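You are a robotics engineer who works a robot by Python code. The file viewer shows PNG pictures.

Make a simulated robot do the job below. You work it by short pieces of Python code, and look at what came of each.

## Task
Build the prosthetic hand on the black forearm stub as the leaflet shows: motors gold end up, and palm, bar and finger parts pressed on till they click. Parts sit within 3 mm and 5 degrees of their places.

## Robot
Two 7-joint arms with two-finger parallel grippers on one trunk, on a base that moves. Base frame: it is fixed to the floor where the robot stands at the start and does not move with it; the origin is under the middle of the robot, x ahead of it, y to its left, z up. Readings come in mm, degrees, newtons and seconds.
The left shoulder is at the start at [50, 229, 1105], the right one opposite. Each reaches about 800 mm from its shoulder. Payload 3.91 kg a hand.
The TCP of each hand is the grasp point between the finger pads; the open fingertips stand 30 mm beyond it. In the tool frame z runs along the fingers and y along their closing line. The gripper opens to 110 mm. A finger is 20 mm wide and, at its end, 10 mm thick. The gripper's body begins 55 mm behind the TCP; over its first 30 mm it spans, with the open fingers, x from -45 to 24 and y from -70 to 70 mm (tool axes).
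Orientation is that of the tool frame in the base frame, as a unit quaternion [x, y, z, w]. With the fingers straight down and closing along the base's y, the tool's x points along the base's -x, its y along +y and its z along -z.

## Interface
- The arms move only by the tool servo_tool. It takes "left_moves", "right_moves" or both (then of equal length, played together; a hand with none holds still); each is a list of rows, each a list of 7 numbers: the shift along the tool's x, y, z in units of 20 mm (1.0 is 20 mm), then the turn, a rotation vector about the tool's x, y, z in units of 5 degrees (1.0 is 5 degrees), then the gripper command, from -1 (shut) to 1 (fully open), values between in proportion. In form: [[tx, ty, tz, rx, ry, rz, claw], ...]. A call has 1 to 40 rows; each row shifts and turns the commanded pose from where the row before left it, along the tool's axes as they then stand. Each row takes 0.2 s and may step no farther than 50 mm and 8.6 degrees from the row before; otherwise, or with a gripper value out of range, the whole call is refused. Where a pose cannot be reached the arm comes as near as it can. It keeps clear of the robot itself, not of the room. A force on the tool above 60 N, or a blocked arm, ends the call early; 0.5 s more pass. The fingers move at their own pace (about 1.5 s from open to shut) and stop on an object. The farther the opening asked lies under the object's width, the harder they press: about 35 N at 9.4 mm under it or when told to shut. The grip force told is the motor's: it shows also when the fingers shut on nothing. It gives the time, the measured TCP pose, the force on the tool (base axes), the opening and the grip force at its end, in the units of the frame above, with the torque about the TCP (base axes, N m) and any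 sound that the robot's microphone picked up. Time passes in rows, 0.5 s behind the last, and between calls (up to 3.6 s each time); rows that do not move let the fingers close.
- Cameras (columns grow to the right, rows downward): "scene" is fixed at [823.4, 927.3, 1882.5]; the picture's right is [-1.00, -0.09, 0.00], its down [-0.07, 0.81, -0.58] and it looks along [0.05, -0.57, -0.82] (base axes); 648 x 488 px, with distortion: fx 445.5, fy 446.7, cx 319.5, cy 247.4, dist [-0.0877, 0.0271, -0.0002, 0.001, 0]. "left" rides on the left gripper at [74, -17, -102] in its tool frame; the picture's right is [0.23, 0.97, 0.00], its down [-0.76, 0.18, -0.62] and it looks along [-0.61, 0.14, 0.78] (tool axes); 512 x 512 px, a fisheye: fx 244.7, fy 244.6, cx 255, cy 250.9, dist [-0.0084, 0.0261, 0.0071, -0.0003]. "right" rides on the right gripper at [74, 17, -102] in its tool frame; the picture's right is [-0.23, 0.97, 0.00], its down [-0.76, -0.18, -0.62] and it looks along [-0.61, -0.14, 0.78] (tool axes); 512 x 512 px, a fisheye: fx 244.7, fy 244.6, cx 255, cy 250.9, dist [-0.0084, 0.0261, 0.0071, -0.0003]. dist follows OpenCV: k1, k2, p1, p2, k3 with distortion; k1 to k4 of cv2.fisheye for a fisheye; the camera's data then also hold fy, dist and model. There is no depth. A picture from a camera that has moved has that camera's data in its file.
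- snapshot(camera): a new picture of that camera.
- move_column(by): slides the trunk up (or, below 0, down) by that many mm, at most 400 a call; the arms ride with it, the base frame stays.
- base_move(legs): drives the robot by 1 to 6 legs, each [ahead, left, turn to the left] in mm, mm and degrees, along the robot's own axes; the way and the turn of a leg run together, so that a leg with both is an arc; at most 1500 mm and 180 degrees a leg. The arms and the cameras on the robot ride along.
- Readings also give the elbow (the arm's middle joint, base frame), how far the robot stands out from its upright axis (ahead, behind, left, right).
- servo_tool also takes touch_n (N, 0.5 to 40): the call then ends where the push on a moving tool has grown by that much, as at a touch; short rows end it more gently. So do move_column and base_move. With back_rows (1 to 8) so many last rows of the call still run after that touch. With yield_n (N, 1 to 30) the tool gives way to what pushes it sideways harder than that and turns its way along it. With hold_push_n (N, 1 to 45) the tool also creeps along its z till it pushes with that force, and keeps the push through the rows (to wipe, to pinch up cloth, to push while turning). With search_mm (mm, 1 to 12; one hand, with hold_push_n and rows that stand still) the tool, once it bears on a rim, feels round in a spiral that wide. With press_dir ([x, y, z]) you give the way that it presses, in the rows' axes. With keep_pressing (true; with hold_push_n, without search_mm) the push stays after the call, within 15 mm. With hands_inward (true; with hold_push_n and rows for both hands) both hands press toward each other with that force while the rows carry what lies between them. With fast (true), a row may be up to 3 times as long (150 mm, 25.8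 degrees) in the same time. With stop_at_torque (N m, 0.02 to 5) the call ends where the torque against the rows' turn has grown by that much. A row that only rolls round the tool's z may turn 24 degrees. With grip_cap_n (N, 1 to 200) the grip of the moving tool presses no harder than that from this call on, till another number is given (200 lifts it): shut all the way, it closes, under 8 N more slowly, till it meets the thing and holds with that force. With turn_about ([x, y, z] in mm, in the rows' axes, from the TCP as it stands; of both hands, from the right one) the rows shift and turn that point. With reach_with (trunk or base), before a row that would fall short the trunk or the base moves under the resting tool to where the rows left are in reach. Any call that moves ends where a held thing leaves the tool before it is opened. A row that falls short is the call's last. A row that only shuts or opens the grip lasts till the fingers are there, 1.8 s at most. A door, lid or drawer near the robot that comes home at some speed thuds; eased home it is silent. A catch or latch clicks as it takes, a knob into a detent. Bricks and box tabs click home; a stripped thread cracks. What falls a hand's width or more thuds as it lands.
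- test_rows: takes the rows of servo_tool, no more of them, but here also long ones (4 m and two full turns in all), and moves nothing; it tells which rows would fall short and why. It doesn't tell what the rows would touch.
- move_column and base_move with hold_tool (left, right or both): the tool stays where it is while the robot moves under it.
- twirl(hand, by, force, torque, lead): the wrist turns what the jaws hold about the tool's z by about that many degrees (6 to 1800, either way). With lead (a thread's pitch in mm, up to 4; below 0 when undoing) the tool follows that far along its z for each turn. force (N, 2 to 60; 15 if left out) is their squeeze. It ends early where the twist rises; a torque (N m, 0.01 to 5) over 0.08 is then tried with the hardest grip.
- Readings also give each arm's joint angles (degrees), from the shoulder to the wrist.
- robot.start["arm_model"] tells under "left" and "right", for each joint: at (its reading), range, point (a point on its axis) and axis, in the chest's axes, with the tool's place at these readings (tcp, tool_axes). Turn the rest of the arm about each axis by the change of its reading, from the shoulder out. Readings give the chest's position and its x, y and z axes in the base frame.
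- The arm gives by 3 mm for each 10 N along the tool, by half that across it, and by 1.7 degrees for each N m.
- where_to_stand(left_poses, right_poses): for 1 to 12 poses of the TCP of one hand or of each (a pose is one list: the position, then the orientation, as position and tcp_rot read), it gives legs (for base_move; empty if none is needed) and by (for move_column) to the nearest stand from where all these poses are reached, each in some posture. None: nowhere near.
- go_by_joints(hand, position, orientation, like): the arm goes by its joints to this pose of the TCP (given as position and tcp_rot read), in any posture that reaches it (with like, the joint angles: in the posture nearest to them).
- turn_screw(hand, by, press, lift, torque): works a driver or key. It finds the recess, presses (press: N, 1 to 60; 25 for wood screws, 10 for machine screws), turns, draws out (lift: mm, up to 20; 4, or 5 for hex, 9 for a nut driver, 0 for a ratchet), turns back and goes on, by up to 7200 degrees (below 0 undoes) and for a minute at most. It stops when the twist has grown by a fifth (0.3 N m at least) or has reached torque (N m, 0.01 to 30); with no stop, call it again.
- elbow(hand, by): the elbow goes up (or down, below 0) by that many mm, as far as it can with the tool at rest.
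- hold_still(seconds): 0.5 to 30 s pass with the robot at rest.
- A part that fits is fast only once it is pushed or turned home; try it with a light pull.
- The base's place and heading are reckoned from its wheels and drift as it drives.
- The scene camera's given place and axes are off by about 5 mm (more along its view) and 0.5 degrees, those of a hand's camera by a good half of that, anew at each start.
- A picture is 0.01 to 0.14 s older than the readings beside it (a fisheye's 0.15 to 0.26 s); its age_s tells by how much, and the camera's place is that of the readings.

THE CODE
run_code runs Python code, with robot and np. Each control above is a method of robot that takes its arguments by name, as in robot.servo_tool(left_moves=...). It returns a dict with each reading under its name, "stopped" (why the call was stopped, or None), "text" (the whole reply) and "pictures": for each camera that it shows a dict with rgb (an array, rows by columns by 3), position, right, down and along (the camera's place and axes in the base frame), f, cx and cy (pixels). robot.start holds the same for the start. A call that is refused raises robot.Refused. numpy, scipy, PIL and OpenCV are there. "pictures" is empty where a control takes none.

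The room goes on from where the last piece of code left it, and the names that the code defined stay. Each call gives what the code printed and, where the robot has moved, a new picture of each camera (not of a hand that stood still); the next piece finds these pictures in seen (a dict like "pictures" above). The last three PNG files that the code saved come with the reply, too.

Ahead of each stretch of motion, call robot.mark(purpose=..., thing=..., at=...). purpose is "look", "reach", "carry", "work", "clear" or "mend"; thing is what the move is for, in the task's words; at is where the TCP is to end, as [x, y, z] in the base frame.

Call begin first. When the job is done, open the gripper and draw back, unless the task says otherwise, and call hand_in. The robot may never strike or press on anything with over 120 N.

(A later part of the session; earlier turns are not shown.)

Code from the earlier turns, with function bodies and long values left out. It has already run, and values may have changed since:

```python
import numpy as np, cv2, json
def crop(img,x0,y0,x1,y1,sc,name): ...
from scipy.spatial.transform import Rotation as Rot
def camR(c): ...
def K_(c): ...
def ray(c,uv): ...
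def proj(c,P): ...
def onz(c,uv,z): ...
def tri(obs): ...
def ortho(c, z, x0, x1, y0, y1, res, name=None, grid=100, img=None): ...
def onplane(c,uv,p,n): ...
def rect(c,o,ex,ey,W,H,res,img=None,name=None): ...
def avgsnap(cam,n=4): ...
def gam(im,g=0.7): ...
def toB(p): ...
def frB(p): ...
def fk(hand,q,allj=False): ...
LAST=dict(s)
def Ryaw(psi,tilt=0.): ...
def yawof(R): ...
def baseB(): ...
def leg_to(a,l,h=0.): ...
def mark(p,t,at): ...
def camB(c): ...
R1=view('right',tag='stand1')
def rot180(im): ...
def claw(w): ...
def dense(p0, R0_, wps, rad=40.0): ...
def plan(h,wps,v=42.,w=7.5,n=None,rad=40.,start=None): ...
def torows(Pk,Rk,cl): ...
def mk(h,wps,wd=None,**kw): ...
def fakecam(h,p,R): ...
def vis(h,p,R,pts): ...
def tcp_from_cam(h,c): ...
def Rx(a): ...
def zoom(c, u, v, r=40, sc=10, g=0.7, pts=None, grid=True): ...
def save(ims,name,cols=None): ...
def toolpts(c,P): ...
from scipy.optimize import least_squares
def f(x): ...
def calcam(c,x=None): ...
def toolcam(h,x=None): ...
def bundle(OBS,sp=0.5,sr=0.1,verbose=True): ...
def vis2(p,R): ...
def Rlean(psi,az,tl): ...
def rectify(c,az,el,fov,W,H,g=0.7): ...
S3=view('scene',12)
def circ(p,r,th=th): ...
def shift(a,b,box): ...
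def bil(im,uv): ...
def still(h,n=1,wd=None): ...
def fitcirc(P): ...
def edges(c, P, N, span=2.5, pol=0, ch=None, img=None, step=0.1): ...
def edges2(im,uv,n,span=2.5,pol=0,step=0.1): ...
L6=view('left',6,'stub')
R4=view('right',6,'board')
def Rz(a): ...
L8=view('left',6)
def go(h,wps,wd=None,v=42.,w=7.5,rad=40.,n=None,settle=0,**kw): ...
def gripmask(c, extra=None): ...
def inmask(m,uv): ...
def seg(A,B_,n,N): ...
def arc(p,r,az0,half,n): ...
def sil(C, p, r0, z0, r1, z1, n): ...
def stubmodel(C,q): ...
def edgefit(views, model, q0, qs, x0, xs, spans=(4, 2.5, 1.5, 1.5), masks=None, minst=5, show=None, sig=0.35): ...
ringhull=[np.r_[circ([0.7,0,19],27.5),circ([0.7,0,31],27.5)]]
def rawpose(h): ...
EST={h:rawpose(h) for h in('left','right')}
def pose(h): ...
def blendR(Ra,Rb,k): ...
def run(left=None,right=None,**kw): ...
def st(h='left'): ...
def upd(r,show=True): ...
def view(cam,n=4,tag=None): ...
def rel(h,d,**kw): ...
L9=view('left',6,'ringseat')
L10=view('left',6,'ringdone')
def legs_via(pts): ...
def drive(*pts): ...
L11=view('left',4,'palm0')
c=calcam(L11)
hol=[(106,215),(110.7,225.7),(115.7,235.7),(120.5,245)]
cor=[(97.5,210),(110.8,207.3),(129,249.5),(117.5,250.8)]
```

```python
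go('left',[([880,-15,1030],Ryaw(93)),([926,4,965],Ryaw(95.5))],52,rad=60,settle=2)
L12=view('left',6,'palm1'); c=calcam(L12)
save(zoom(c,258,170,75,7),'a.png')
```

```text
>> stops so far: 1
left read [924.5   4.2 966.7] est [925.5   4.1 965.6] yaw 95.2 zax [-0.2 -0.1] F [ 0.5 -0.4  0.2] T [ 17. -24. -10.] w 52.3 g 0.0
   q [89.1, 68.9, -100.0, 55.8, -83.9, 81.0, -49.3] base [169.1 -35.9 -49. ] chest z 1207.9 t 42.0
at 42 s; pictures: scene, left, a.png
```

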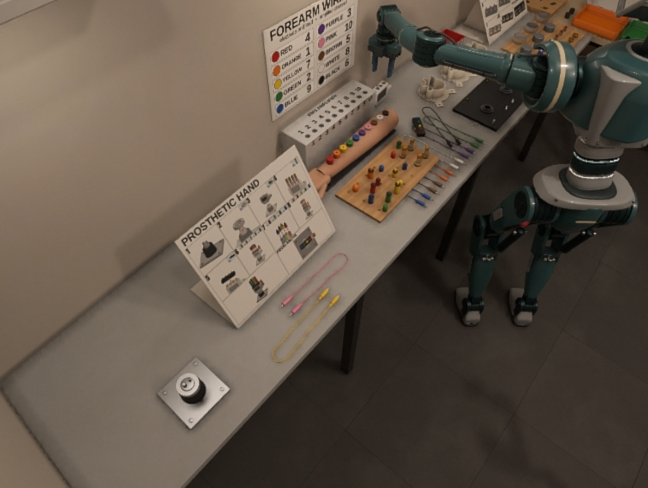

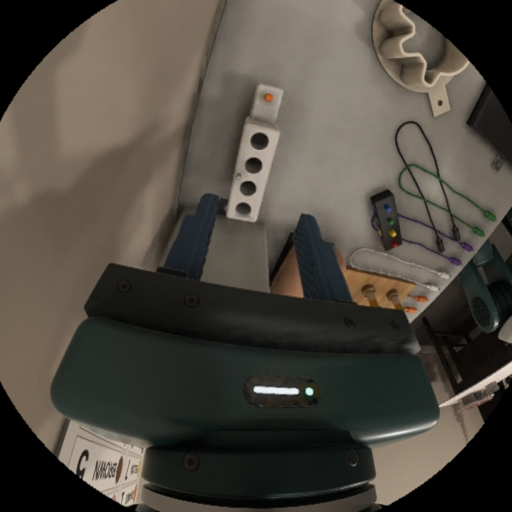

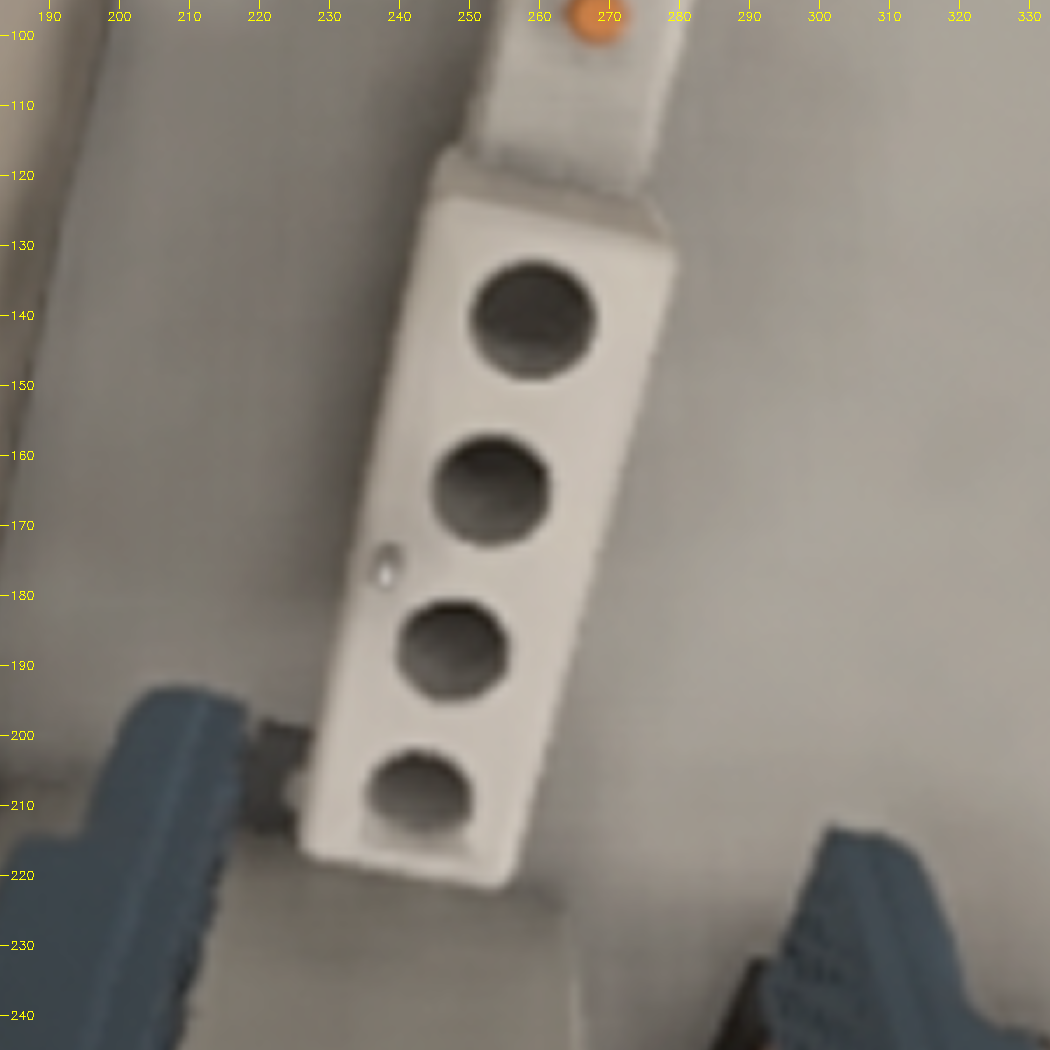

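```python
c11=calcam(L11); c12=calcam(L12)
save([zoom(c12,267,100,24,14),zoom(c12,243,208,24,14)],'a.png')
F12={'h0':(259.1,140.7),'h1':(253.1,165),'h2':(247.6,187.9),'h3':(242.8,208.6),'c_br':(244,121.8),'c_fr':(280,131),'c_fl':(255.8,222.2),'c_bl':(225.7,217.2),'thumb':(268.4,97.3),'pin':(238,177)}
F11={'h0':hol[0],'h1':hol[1],'h2':hol[2],'h3':hol[3],'c_br':cor[0],'c_fr':cor[1],'c_fl':cor[2],'c_bl':cor[3],'thumb':(103.8,191.5),'pin':(107.5,232)}
for k in F12: print(k,tri([(c11,F11[k]),(c12,F12[k])]))
print('patch',onplane(c11,[(115.5,212),(124,202),(135.7,229.7),(128.8,240.5)],np.array([916.,0,0]),np.array([1.,0.1,0])))
print('thumbtop',onplane(c11,[(109.5,183),(116,199),(112,181),(124,196)],np.array([919.,0,0]),np.array([1.,0.1,0])))
print('wall',onz(c12,[(222,15),(200,95),(182,190)],800.))
```

```text
h0 (array([934.5, -29.1, 869.6]), [array([-0. , -0.1]), array([0. , 0.1])])
h1 (array([932.3,  -7.3, 870.3]), [array([-0. , -0.1]), array([-0. ,  0.2])])
h2 (array([930.1,  14.8, 869.9]), [array([-0. , -0.1]), array([-0. ,  0.1])])
h3 (array([927.9,  36.5, 869.6]), [array([-0., -0.]), array([-0.,  0.])])
c_br (array([950.9, -39.9, 867.5]), [array([-0.1, -0.2]), array([0. , 0.6])])
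c_fr (array([920.8, -42. , 866.9]), [array([-0.1, -0.2]), array([0. , 0.5])])
c_fl (array([911.8,  46.2, 871. ]), [array([-0. , -0.1]), array([-0. ,  0.2])])
c_bl (array([940.7,  50.5, 869.2]), [array([0. , 0.1]), array([ 0. , -0.2])])
thumb (array([938.1, -65.1, 849. ]), [array([-0.1, -0.1]), array([0. , 0.3])])
pin (array([941.8,   4.5, 874.1]), [array([0.2, 0.6]), array([ 0. , -1.3])])
patch [[918.8 -28.5 860.6]
 [918.9 -28.8 824.4]
 [912.6  33.7 824.3]
 [912.6  33.8 860. ]]
thumbtop [[926.6 -75.9 840.5]
 [923.4 -43.8 840.2]
 [926.6 -75.6 831.3]
 [922.6 -35.8 812.7]]
wall [[1007.1 -134.1  800. ]
 [1004.2  -45.9  800. ]
 [ 999.2   70.8  800. ]]
at 42 s; pictures: a.png
```

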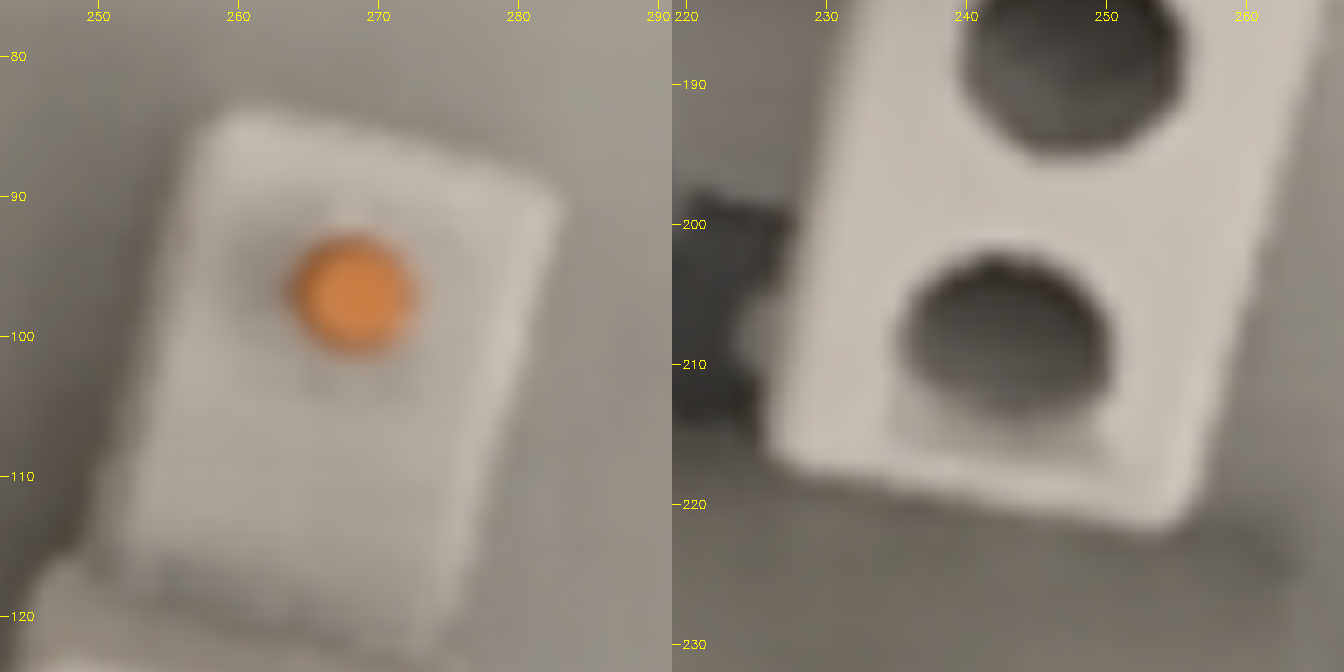

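```python
mark('reach','palm',[931.2,3.7,868])
go('left',[([931.2,3.7,920],Ryaw(95.75)),([931.2,3.7,868],Ryaw(95.75))],46,v=28,rad=30)
run(still('left',1,0)); st()
L13=view('left',6,'palmgrip')
save(zoom(calcam(L13),258,210,100,5),'a.png')
```

```text
>> stops so far: 2, the hardest at 64 N | stopped in row 6 (left hand): the force on the tool passed its limit at 64 N (the readings are from after the stop); the commanded pose is now the measured one
left read [932.3   4.  904.8] est [932.3   4.  904.8] yaw 96.1 zax [-2.  -1.1] F [-2.6 -1.   4.8] T [ 13. 206.  30.] w 46.9 g 1.9
   q [79.1, 63.3, -98.4, 44.7, -78.3, 75.1, -55.1] base [169.2 -35.8 -49. ] chest z 1206.7 t 44.5
>> stops so far: 2, the hardest at 64 N
left read [932.7   5.1 906. ] est [932.3   4.1 904.9] yaw 95.7 zax [-1.3 -1. ] F [-1.1 -1.   2.5] T [-30.  -9.  10.] w 3.1 g 35.4
   q [79.3, 63.7, -98.4, 45.6, -79.0, 74.5, -54.6] base [169.1 -35.9 -49. ] chest z 1206.7 t 45.4
at 45 s; hardest force stop 64 N; pictures: scene, left, a.png
```

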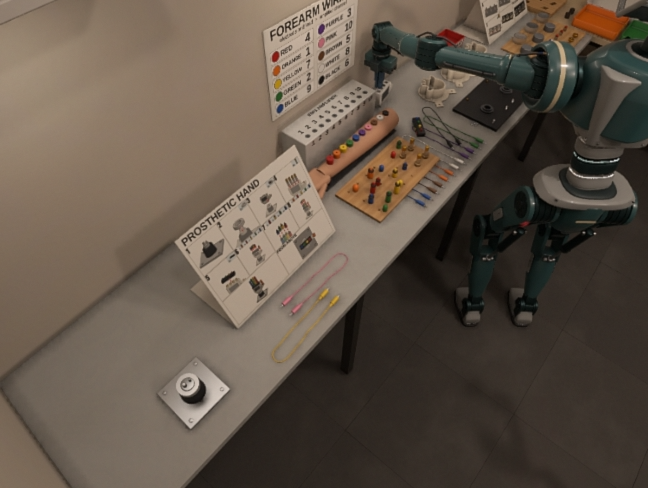

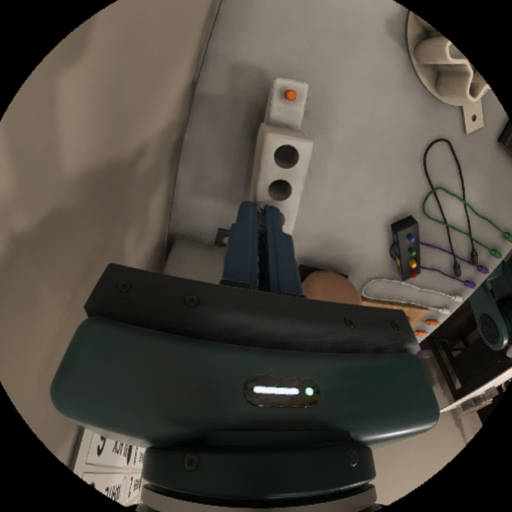

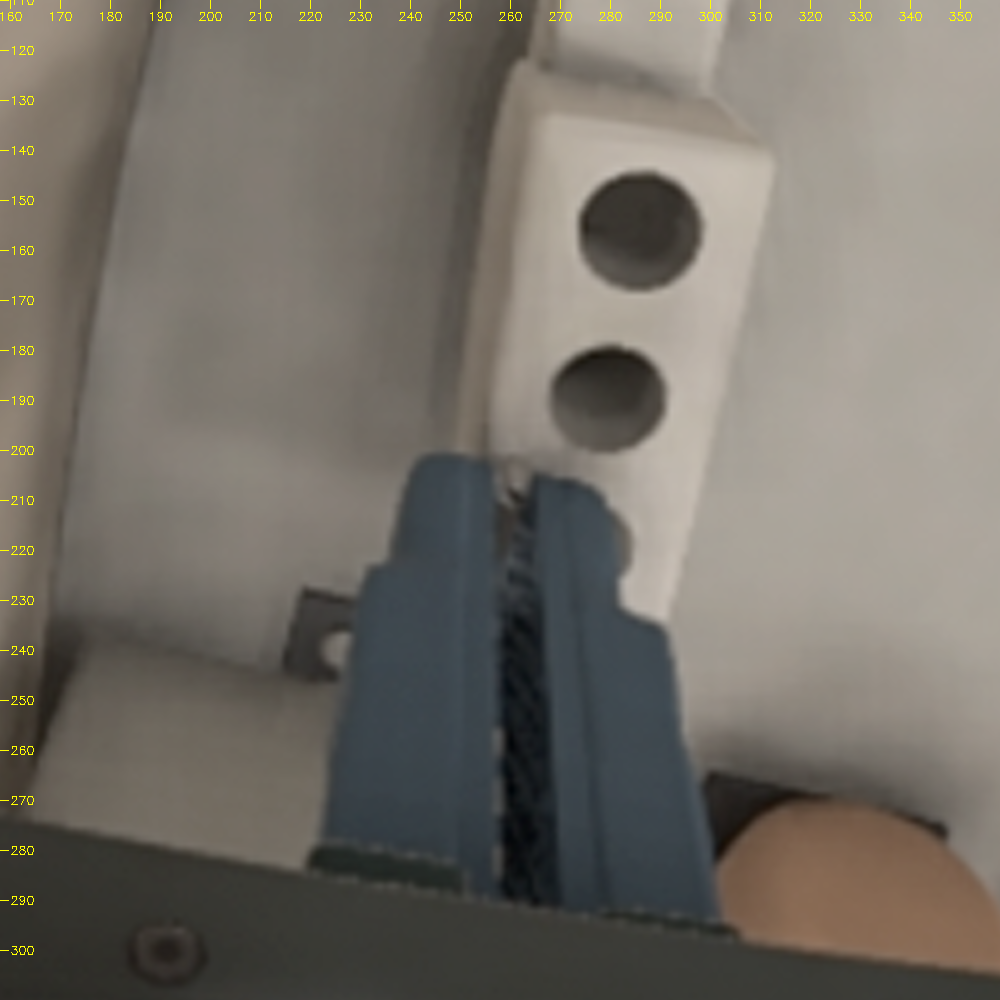

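```python
L13['tcp'],L13['Rt']=rawpose('left'); c13=calcam(L13)
print('foot',onz(c13,(226.3,240.3),803.),onz(c12,(227,208.5),803.),onz(c11,(137,241.5),803.))
print('amp corner',onz(c13,(173,238),800.))
PM={'h0':[0,-33,0],'h1':[0,-11,0],'c_br':[15,-45,0],'c_fr':[-15,-45,0],'thumb':[0,-69.1,-21],'pin':[10.6,0,4]}
U={'h0':(286.1,156),'h1':(279.4,189.5),'c_br':(263.5,132),'c_fr':(313.2,141),'thumb':(290.6,94.8)}
def pnp(c,PM,U,x0):
    f=lambda x: np.concatenate([proj(c,x[:3]+Rot.from_euler('xyz',x[3:],degrees=True).as_matrix()@np.array(PM[k]))-U[k] for k in U])
    r_=least_squares(f,x0); return r_.x,r_.fun
print(pnp(c13,PM,U,[925,4,870,0,0,5.7]))
print(pnp(c12,PM,{k:F12[k] for k in U},[925,4,870,0,0,5.7]))
for k in('left_contact_force','left_ft_torque','left_elbow','chest position','chest axes'): print(k,LAST[k])
S4=view('scene',8)
save([zoom(S3,380,80,40,8,0.8),zoom(S4,380,80,40,8,0.8)],'a.png')
save([zoom(c13,288,105,40,10)],'b.png')
```

```text
foot [937.2  80.1 803. ] [938.6  78.  803. ] [933.1  77.7 803. ]
amp corner [993.5  96.7 800. ]
(array([922.5,  -5.7, 871.8,   0.8,  -0.3,  11.2]), array([-0.4, -0.3, -0.2, -0.3, -0.1,  0.4,  1. , -0.1, -0.2,  0.3]))
(array([931.7,   3. , 872. ,   1.5,   0.7,   5.6]), array([-0.2, -0.4, -0.3, -0.1, -0.1,  0.6,  0.6, -0.2,  0. ,  0.1]))
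left_contact_force [-1.5, -0.2, 2.5]
left_ft_torque [-0.03, 0.01, 0.01]
left_elbow [631.5, -282.7, 1176.5]
chest position [114.4, -129.1, 1206.7]
chest axes [[0.0952, -0.9955, 0.0001], [0.9955, 0.0952, 0.0002], [-0.0002, 0.0001, 1.0]]
at 45 s; pictures: a.png, b.png
```

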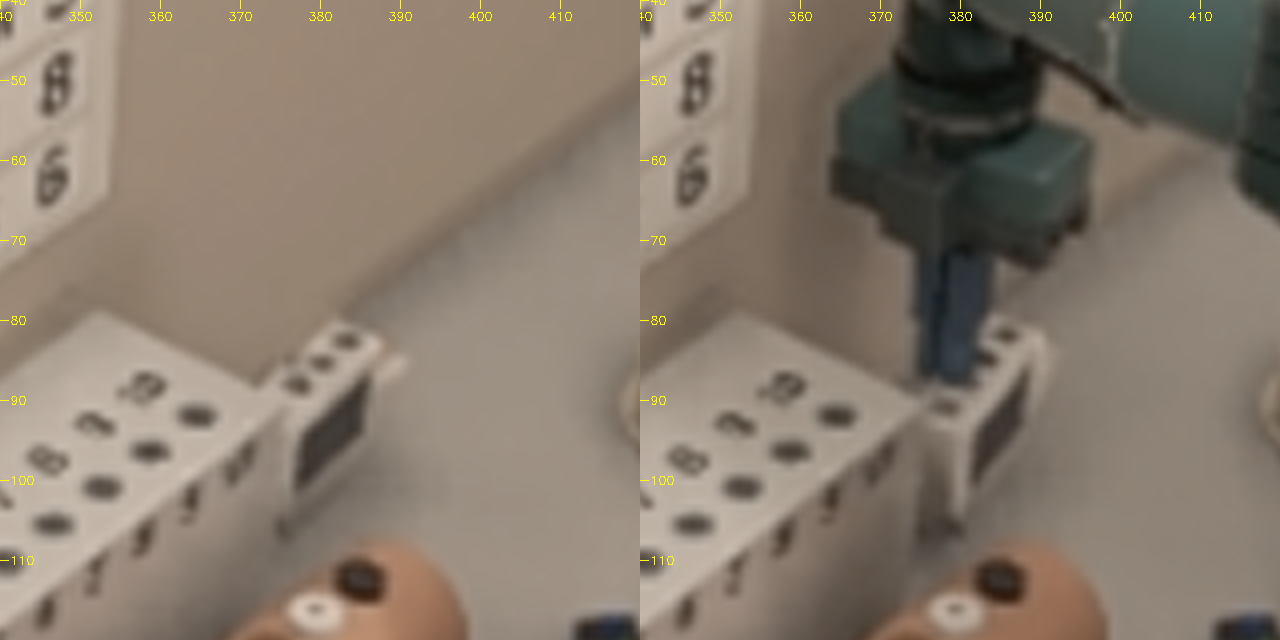

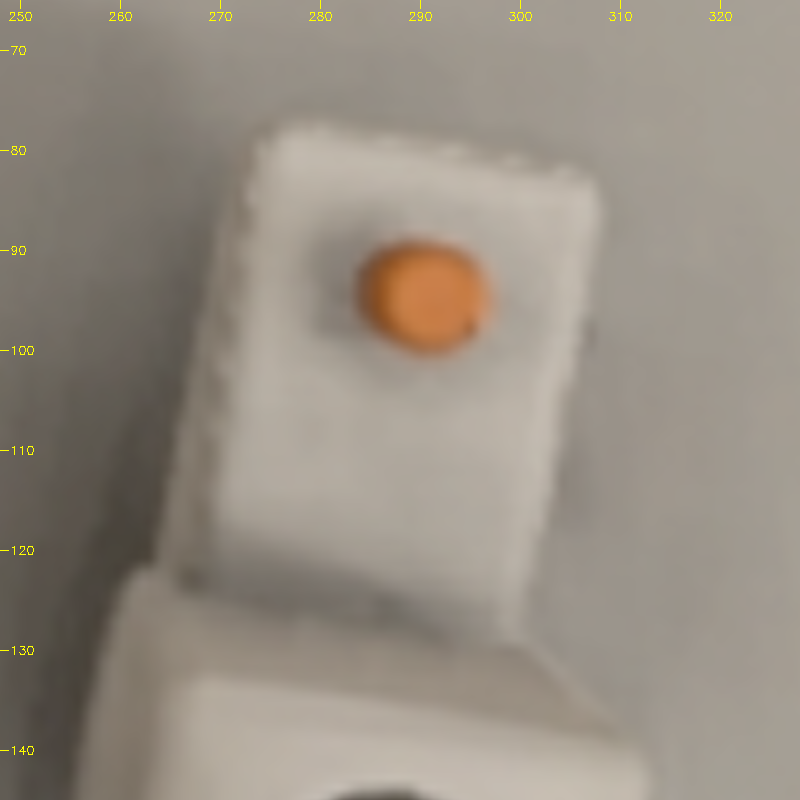

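```python
mark('mend','palm',[922.5,-5.7,868])
EST['left']=rawpose('left')
run(still('left',1,54))
go('left',[([922.5,-5.7,912],Ryaw(101.2))],54,v=8,w=3,settle=2)
L14=view('left',6,'palm2'); c14=calcam(L14)
def palmmodel(C,q):
    hx,hy,rh,pit,ty,tz,rt=q; E=[]
    E.append(seg([-hx,-hy+3,0],[-hx,hy-3,0],20,[-1,0,0])); E.append(seg([hx,-hy+3,0],[hx,hy-3,0],20,[1,0,0]))
    E.append(seg([-hx+3,hy,0],[hx-3,hy,0],6,[0,1,0])); E.append(seg([-hx+3,-hy,0],[hx-3,-hy,0],6,[0,-1,0]))
    for k in range(4): E.append(arc([0,(k-1.5)*pit,0],rh,-np.pi/2,np.pi*(15/16 if k<3 else 0.5),16))
    E.append(arc([0,ty,tz],rt,0,np.pi*11/12,12))
    return E
q,X,info=edgefit([L12,L14],palmmodel,[14.8,45,7.4,22,-69,-24,3.8],[1,1,1,0.01,2,3,1],[[931.2,3.7,870,5.75,0,0],[922.5,-5.7,870,11.2,0,0]],[4,4,2,3,.3,.3],spans=(5,3,1.5,1.5),show='a.png')
print(np.round(q,2).tolist(),np.round(X,2).tolist(),info)
```

```text
>> stops so far: 2, the hardest at 64 N
>> stops so far: 2, the hardest at 64 N
left read [922.6  -6.1 910.3] est [922.5  -5.8 911.4] yaw 101.6 zax [ 0.1 -0. ] F [-0.6  0.7 -0.6] T [-47. -21. -30.] w 53.8 g 0.1
   q [81.0, 65.9, -99.3, 53.3, -82.4, 73.6, -42.9] base [169.1 -35.9 -49. ] chest z 1206.7 t 47.7
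[14.37, 45.44, 7.3, 22.0, -68.96, -22.04, 3.89] [[931.36, 3.2, 871.51, 5.95, -0.33, -0.05], [922.99, -7.04, 873.21, 11.97, -0.15, 0.09]] {'sd': array([0.1, 0.1, 0. , 0. , 0.2, 1.3, 0.1, 0.1, 0.2, 0.5, 0.1, 0.2, 0.3, 0.1, 0.2, 0.3, 0.1, 0.2, 0.3]), 'n': [128, 125], 'med': [0.13, 0.2], 'inl': [0.95, 0.9]}
at 48 s; pictures: scene, left, a.png
```

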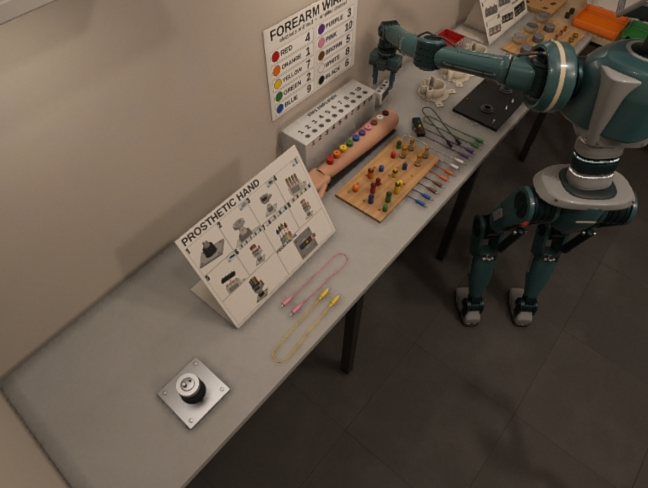

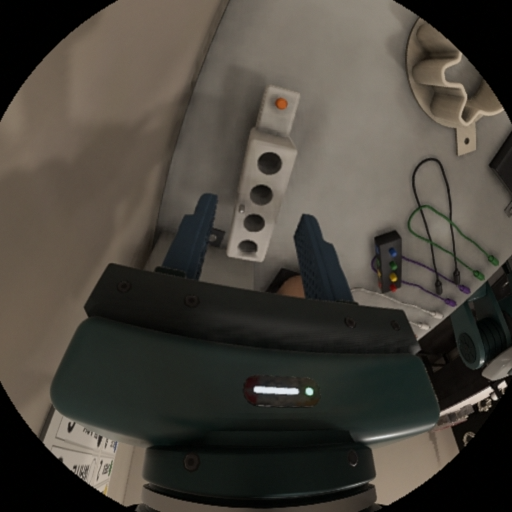

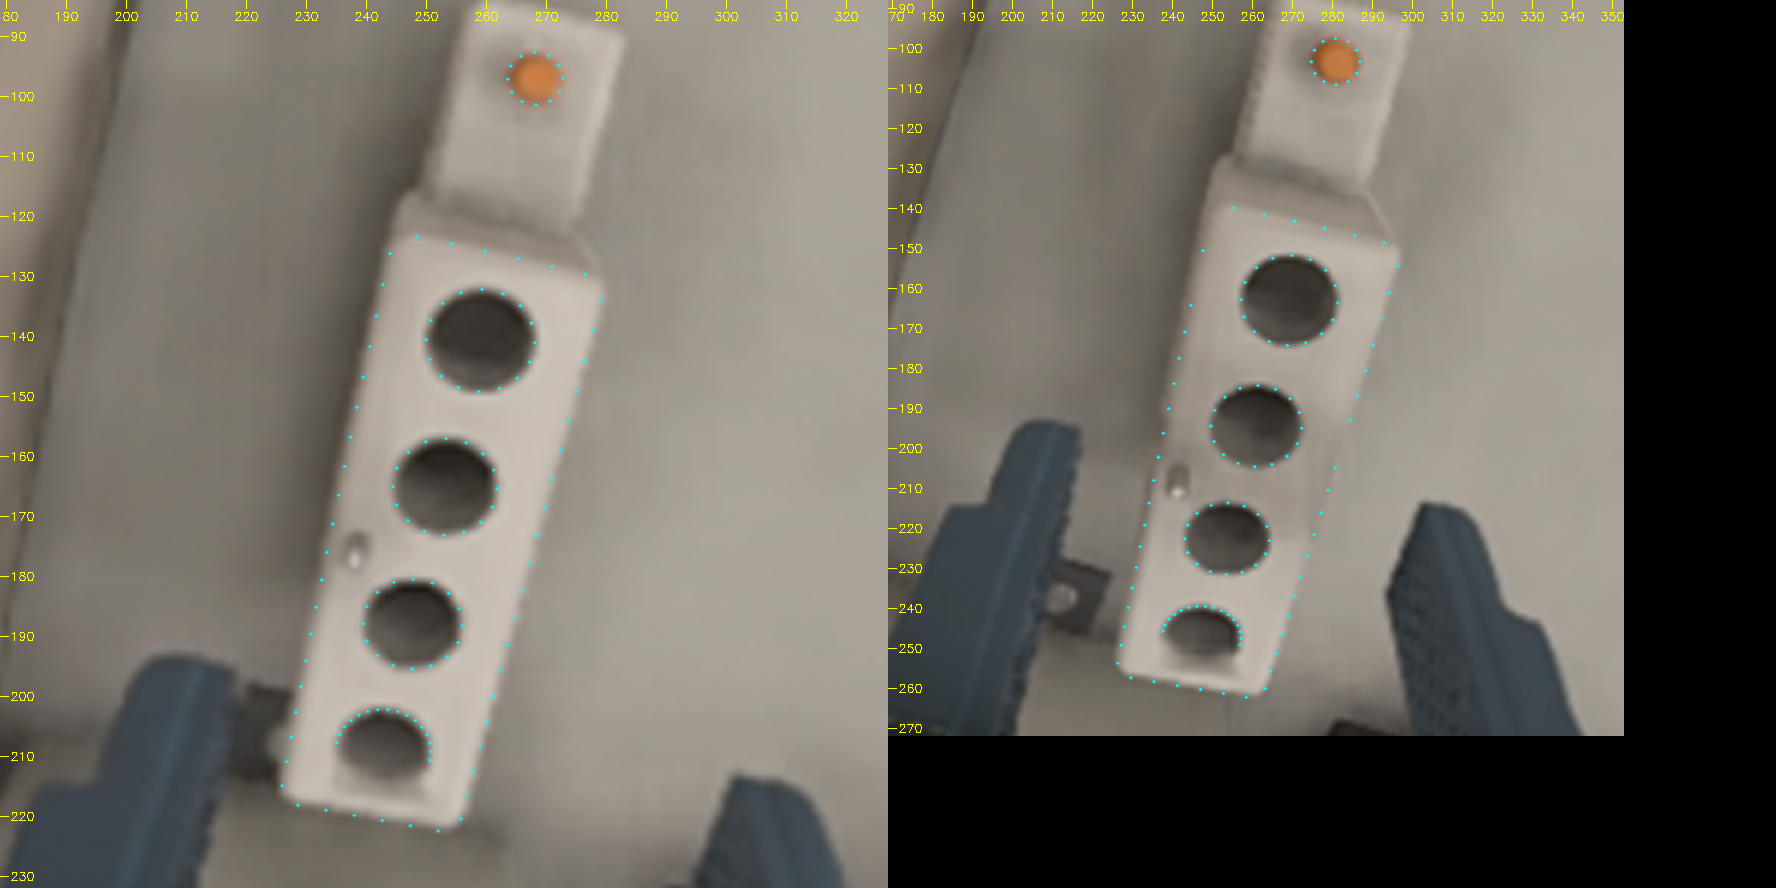

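```python
mark('reach','palm',[923,-7,870])
go('left',[([923,-7,904],Ryaw(102)),([923,-7,870],Ryaw(102))],54,v=5,w=3,rad=3,touch_n=4)
if LAST['stopped'] is None:
    run(still('left',1,0)); st()
L15=view('left',6,'palmgrip')
```

```text
>> stops so far: 2, the hardest at 64 N
left read [923.5  -6.1 869.4] est [923.2  -6.7 869.8] yaw 101.8 zax [ 0.2 -0.1] F [ 0.3  0.4 -0.3] T [ 20. -10.  20.] w 53.8 g 0.1
   q [75.2, 62.7, -99.0, 48.4, -80.1, 68.9, -44.6] base [169.1 -35.9 -49. ] chest z 1206.8 t 50.2
>> stops so far: 2, the hardest at 64 N
left read [923.4  -5.5 870. ] est [923.2  -6.6 869.8] yaw 101.8 zax [ 0.2 -0.1] F [ 1.  -0.5  0.1] T [ 28.  -5. -30.] w 30.0 g 34.8
   q [75.3, 62.7, -99.0, 48.2, -80.0, 69.0, -44.8] base [169.1 -35.9 -49. ] chest z 1206.7 t 51.0
at 51 s; pictures: scene, left
```

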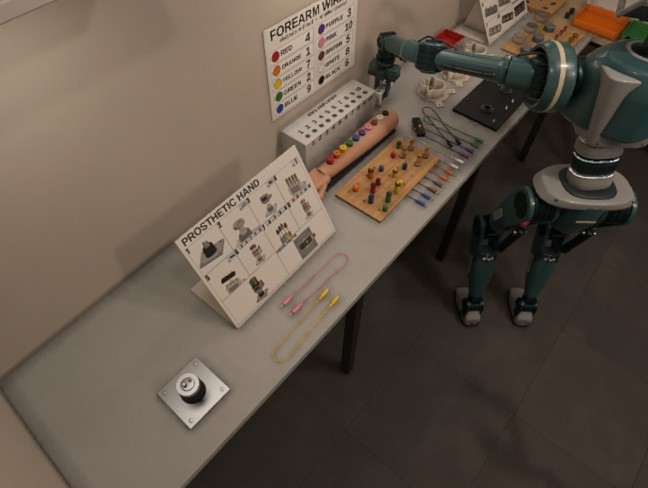

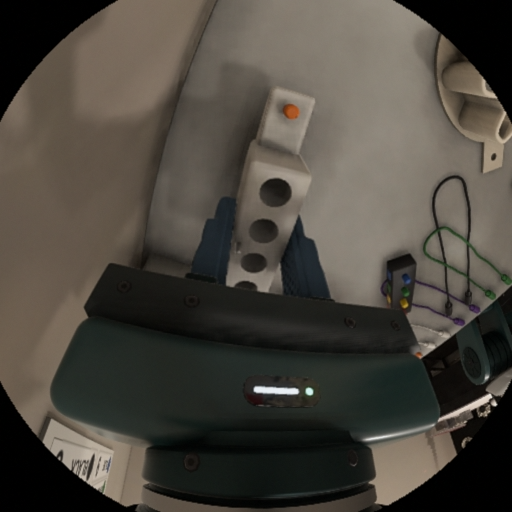

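```python
def toolview(v):
    # same picture, but in a frame fixed to the tool: origin TCP, axes as B with yaw 90
    d=dict(v); d['tcp']=np.zeros(3); d['Rt']=Ryaw(90); return d
PQ=q.copy()
bodymask=gripmask(dict(L15,w=110))
def palmheld(C,q):
    hx,hy,rh,pit,ty,tz,rt=q; E=[]
    E.append(seg([-hx,-hy+3,0],[-hx,10,0],16,[-1,0,0])); E.append(seg([-hx+3,-hy,0],[hx-3,-hy,0],8,[0,-1,0]))
    for k in range(3): E.append(arc([0,(k-1.5)*pit,0],rh,-np.pi/2,np.pi*15/16,16))
    E.append(arc([0,ty,tz],rt,0,np.pi*11/12,12)); return E
q2,X,info=edgefit([toolview(L15)],palmheld,PQ,[.3,.3,.2,.01,.3,.5,.3],[[0,0,2.5,0,0,0]],[2,2,2,1,1,1],masks=[bodymask],show='a.png')
print(np.round(q2,2).tolist(),np.round(X,2).tolist(),info)
ims=[ortho(calcam(v),808.,540,780,90,500,0.4,grid=50,img=gam(v['rgb'])) for v in(R4,R1)]
save(ims,'b.png',1)
```

```text
[14.13, 45.86, 7.41, 22.0, -68.99, -22.19, 3.89] [[-0.12, -0.42, 2.48, -0.12, -0.27, -0.4]] {'sd': array([0.1, 0.1, 0. , 0. , 0.2, 0.5, 0.1, 0.1, 0.2, 0.3, 0.1, 0.3, 0.4]), 'n': [82], 'med': [0.12], 'inl': [0.99]}
at 51 s; pictures: a.png, b.png
```

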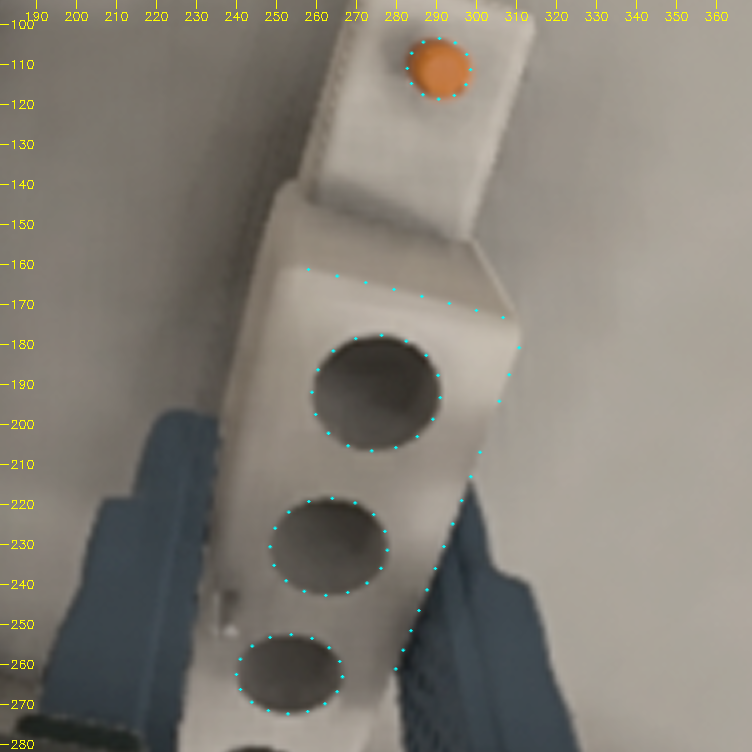

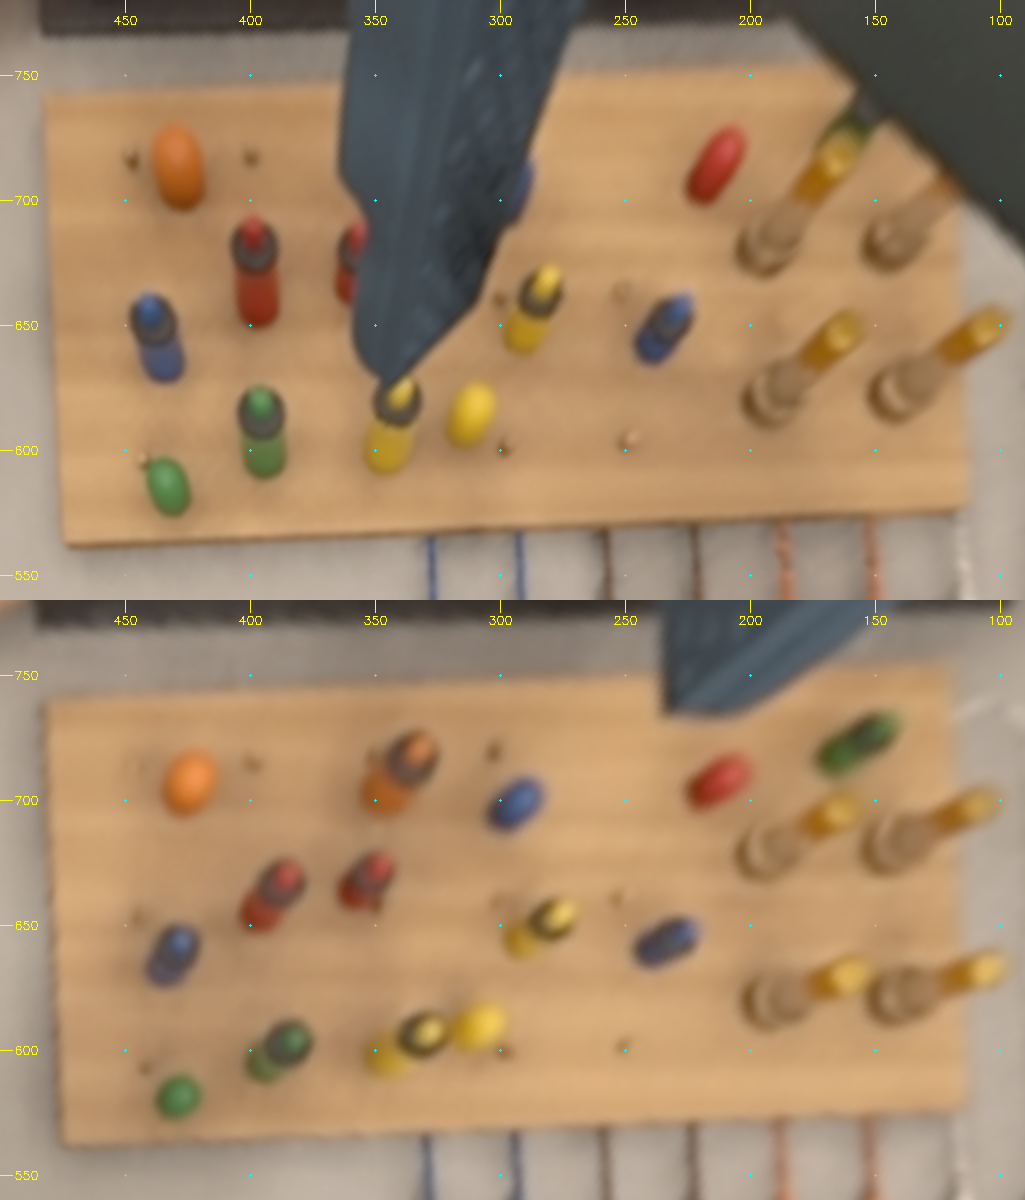

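```python
PALM_IN=X[0].copy()
mark('carry','palm',[585,1197,932])
p,R=pose('left')
go('left',[(p+[-6,0,50],None),(p+[-40,-5,150],None),([672,-36,1080],Ryaw(71))],v=34,rad=50)
drive((163,300,-30),(166,610,-30)); st()
L16=view('left',4,'carry')
```

```text
>> stops so far: 2, the hardest at 64 N
left read [ 671.7  -36.1 1080. ] est [ 671.9  -36.  1080. ] yaw 71.1 zax [-0.  -0.3] F [ 0.5 -0.9 -1.4] T [ 17. -24. -20.] w 30.0 g 34.8
   q [96.8, 88.7, -84.7, 124.1, -83.0, 99.7, -23.9] base [169.1 -35.9 -49. ] chest z 1209.9 t 54.0
>> stops so far: 2, the hardest at 64 N
drive [[-219.3, 256.5, 19.0], [-152.4, 270.0, 0.0]] -> [175.6 611.7 -30.9] [405.0, 295.0, 600.0, 602.0]
left read [ 651.5  771.7 1080.2] est [ 651.5  771.7 1080.2] yaw 89.4 zax [ 0.  -0.2] F [ 0.3 -0.3 -1.6] T [  6.  -8. -10.] w 30.0 g 34.5
   q [96.8, 88.6, -84.7, 123.9, -83.0, 99.6, -23.9] base [175.6 611.7 -30.9] chest z 1210.5 t 59.7
at 60 s; pictures: scene, right, left
```

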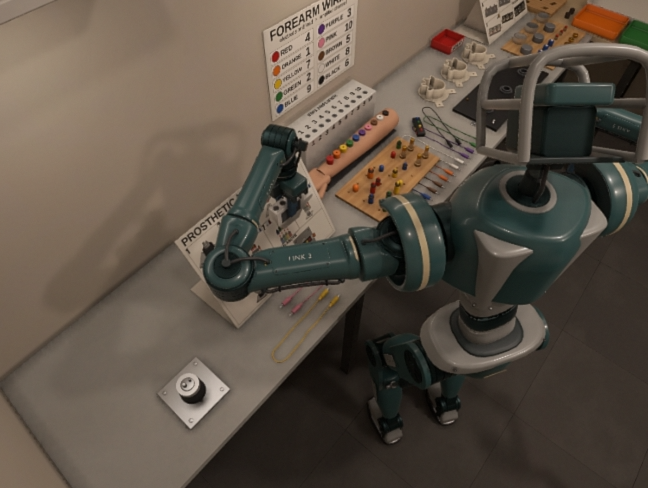

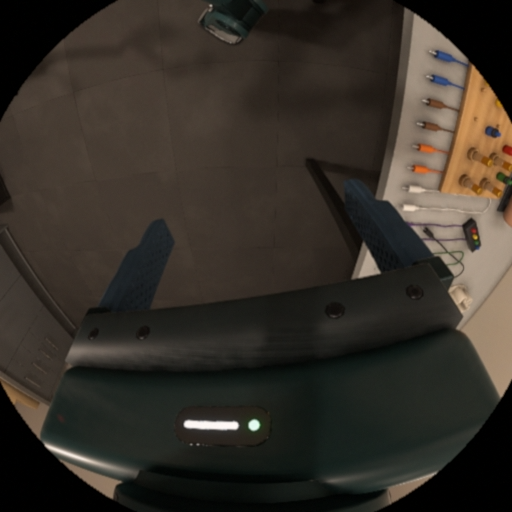

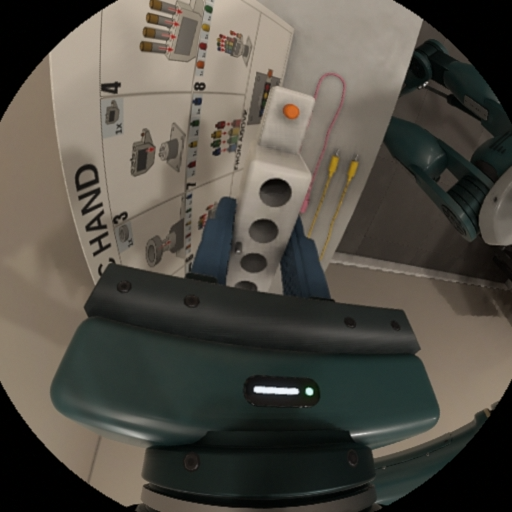

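```python
c=calcam(L16)
TLr=np.array([792,1008,1062.]); BLr=np.array([644,1008,801.]); vv=(BLr-TLr)/np.linalg.norm(BLr-TLr)
rect(c,TLr+[0,-60,0],np.array([0,-1.,0]),vv,400,260,0.25,img=gam(c['rgb']),name='a.png')
go('left',[([630,1000,1050],None),([615,1195,1000],Ryaw(91))],rad=80,settle=2)
L17=view('left',6,'stubpalm')
```

```text
>> stops so far: 2, the hardest at 64 N
left read [ 611.8 1194.5  997. ] est [ 613.9 1194.8  999. ] yaw 91.2 zax [-0.1  0.2] F [ 0.4 -0.2 -0.9] T [-24. -17. -10.] w 30.0 g 34.9
   q [95.8, 125.4, -95.5, 78.4, -93.2, 88.6, -104.9] base [175.7 612.  -30.9] chest z 1213.3 t 62.7
at 63 s; pictures: scene, left, a.png
```

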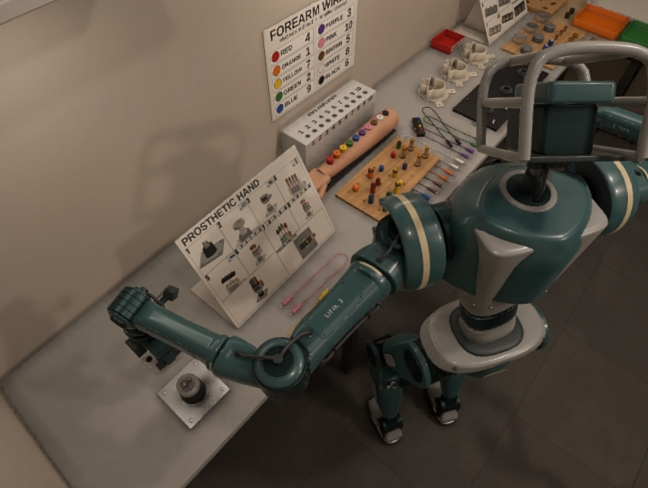

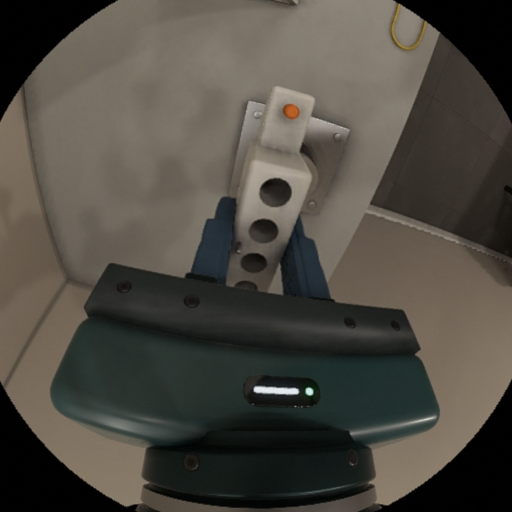

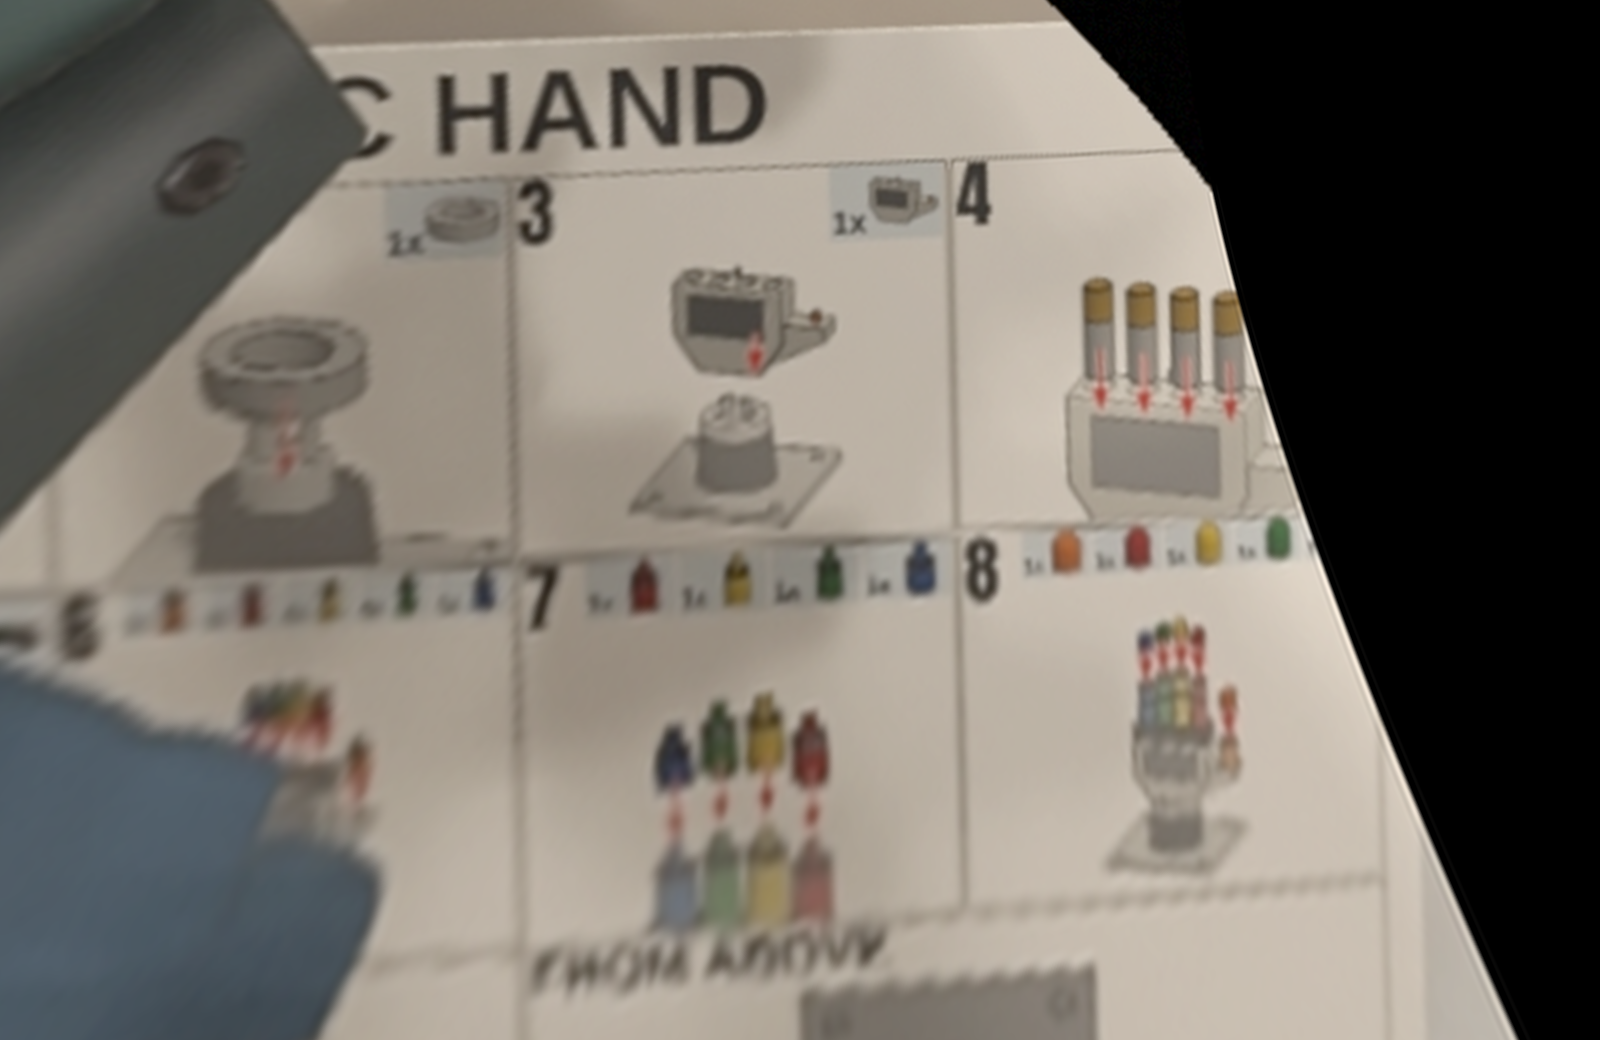

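```python
for v in (L9,): pass
SQ0=[63.2,6,31.2,27.4,49.5,16,64,49.5,4.6]
def stubmodel2(C,q):
    hp,zp,rb,rt,zt,rr,zr,hb,rbolt=q; E=[]
    E.append(seg([-hp+3,-hp,zp],[hp-3,-hp,zp],30,[0,-1,0])); E.append(seg([hp,-hp+3,zp],[hp,hp-3,zp],30,[1,0,0])); E.append(seg([-hp,-hp+3,zp],[-hp,hp-3,zp],30,[-1,0,0]))
    o,az,h=sil(C,[0,0],rb,zp,rt,zt,8); E+=o
    E.append(arc([0,0,zp],rb,az,h*0.97,24))
    for sx in(-1,1): E.append(arc([sx*hb,-hb,zp+1],rbolt,0,np.pi*15/16,16))
    return E
vs=[L6,L8,L9,L10]
SQ,X,info=edgefit(vs,stubmodel2,SQ0,[2,0.01,1,1,0.1,1,1,2,1],[[585.9,1196.6,800,1,0,0],[582.5,1198,800,1,0,0],[584.5,1198,800,1,0,0],[584,1198,800,1,0,0]],[5,5,1,1,.2,.2],masks=[gripmask(v,ringhull if v is not L10 else None) for v in vs],show='a.png')
print(np.round(SQ,2).tolist(),np.round(X,2).tolist(),info['med'],info['sd'][:9])
c=calcam(L10); Xs=X[3]
for z in(62,64): print('post',z,fitcirc(onz(c,[(238.8,180),(277.3,180),(258,162.5),(246,193.7),(270,194.3),(244.5,167.5),(272,168)],Xs[2]+z)-Xs[:3])[:2])
for z in (74,76,78): print('pegs',z,onz(c,[(260.3,176.3),(256,194.7)],Xs[2]+z)-Xs[:3], onz(calcam(L6),[(262.2,148.7),(258.7,163.3)],X[0][2]+z)-X[0][:3],onz(calcam(L9),[(260,225),(254.5,248.3)],X[2][2]+z)-X[2][:3])
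def boxpts(x0,x1,y0,y1,z0,z1): return np.array([[x,y,z] for x in(x0,x1) for y in(y0,y1) for z in(z0,z1)],float)
palmhull=[boxpts(-46,47,-16,16,-3,50),boxpts(40,84,-13,13,28,45),boxpts(-25,25,-16,16,45,70),boxpts(64,74,-5,5,18,30)]
m=gripmask(L17,palmhull)
_,X17,info=edgefit([L17],stubmodel2,SQ,[1e-3]*9,[[580,1180,800,1,0,0]],[20,20,2,2,.2,.2],masks=[m],spans=(9,6,3,1.5,1.5),show='b.png')
print(X17,info['med'],info['inl'],info['n'],onz(calcam(L17),[(257.3,115),(337.5,137),(312,203.5)],808.))
```

```text
[63.21, 6.0, 31.18, 27.71, 49.5, 16.0, 64.0, 49.16, 4.67] [[585.83, 1196.69, 799.35, 0.88, -0.07, 0.21], [582.44, 1198.0, 800.33, 0.92, 0.02, 0.06], [585.11, 1197.46, 799.27, 0.96, 0.08, 0.12], [584.21, 1196.67, 801.14, 0.96, 0.02, 0.39]] [0.12, 0.23, 0.2, 0.17] [0.1 0.  0.1 0.1 0.1 1.  1.  0.1 0. ]
post 62 (array([0. , 0.8]), np.float64(16.231162218208752))
post 64 (array([0.2, 0.1]), np.float64(16.06271207289799))
pegs 74 [[ 0.5 -7.9 74. ]
 [-0.   8.6 74. ]] [[ 0.3 -8.2 74. ]
 [ 0.1  7.8 74. ]] [[ 0.5 -7.2 74. ]
 [-0.2  9.2 74. ]]
pegs 76 [[ 0.7 -8.7 76. ]
 [ 0.2  7.6 76. ]] [[ 0.5 -8.6 76. ]
 [ 0.3  7.2 76. ]] [[ 0.8 -8.5 76. ]
 [ 0.1  7.7 76. ]]
pegs 78 [[ 0.9 -9.4 78. ]
 [ 0.4  6.7 78. ]] [[ 0.7 -9.1 78. ]
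 [ 0.4  6.6 78. ]] [[ 1.2 -9.7 78. ]
 [ 0.4  6.1 78. ]]
[[ 573.9 1179.2  803.5    1.6    0.1   -0. ]] [0.19] [0.88] [51] [[ 623.6 1151.   808. ]
 [ 522.5 1148.1  808. ]
 [ 521.2 1246.3  808. ]]
at 63 s; pictures: a.png, b.png
```

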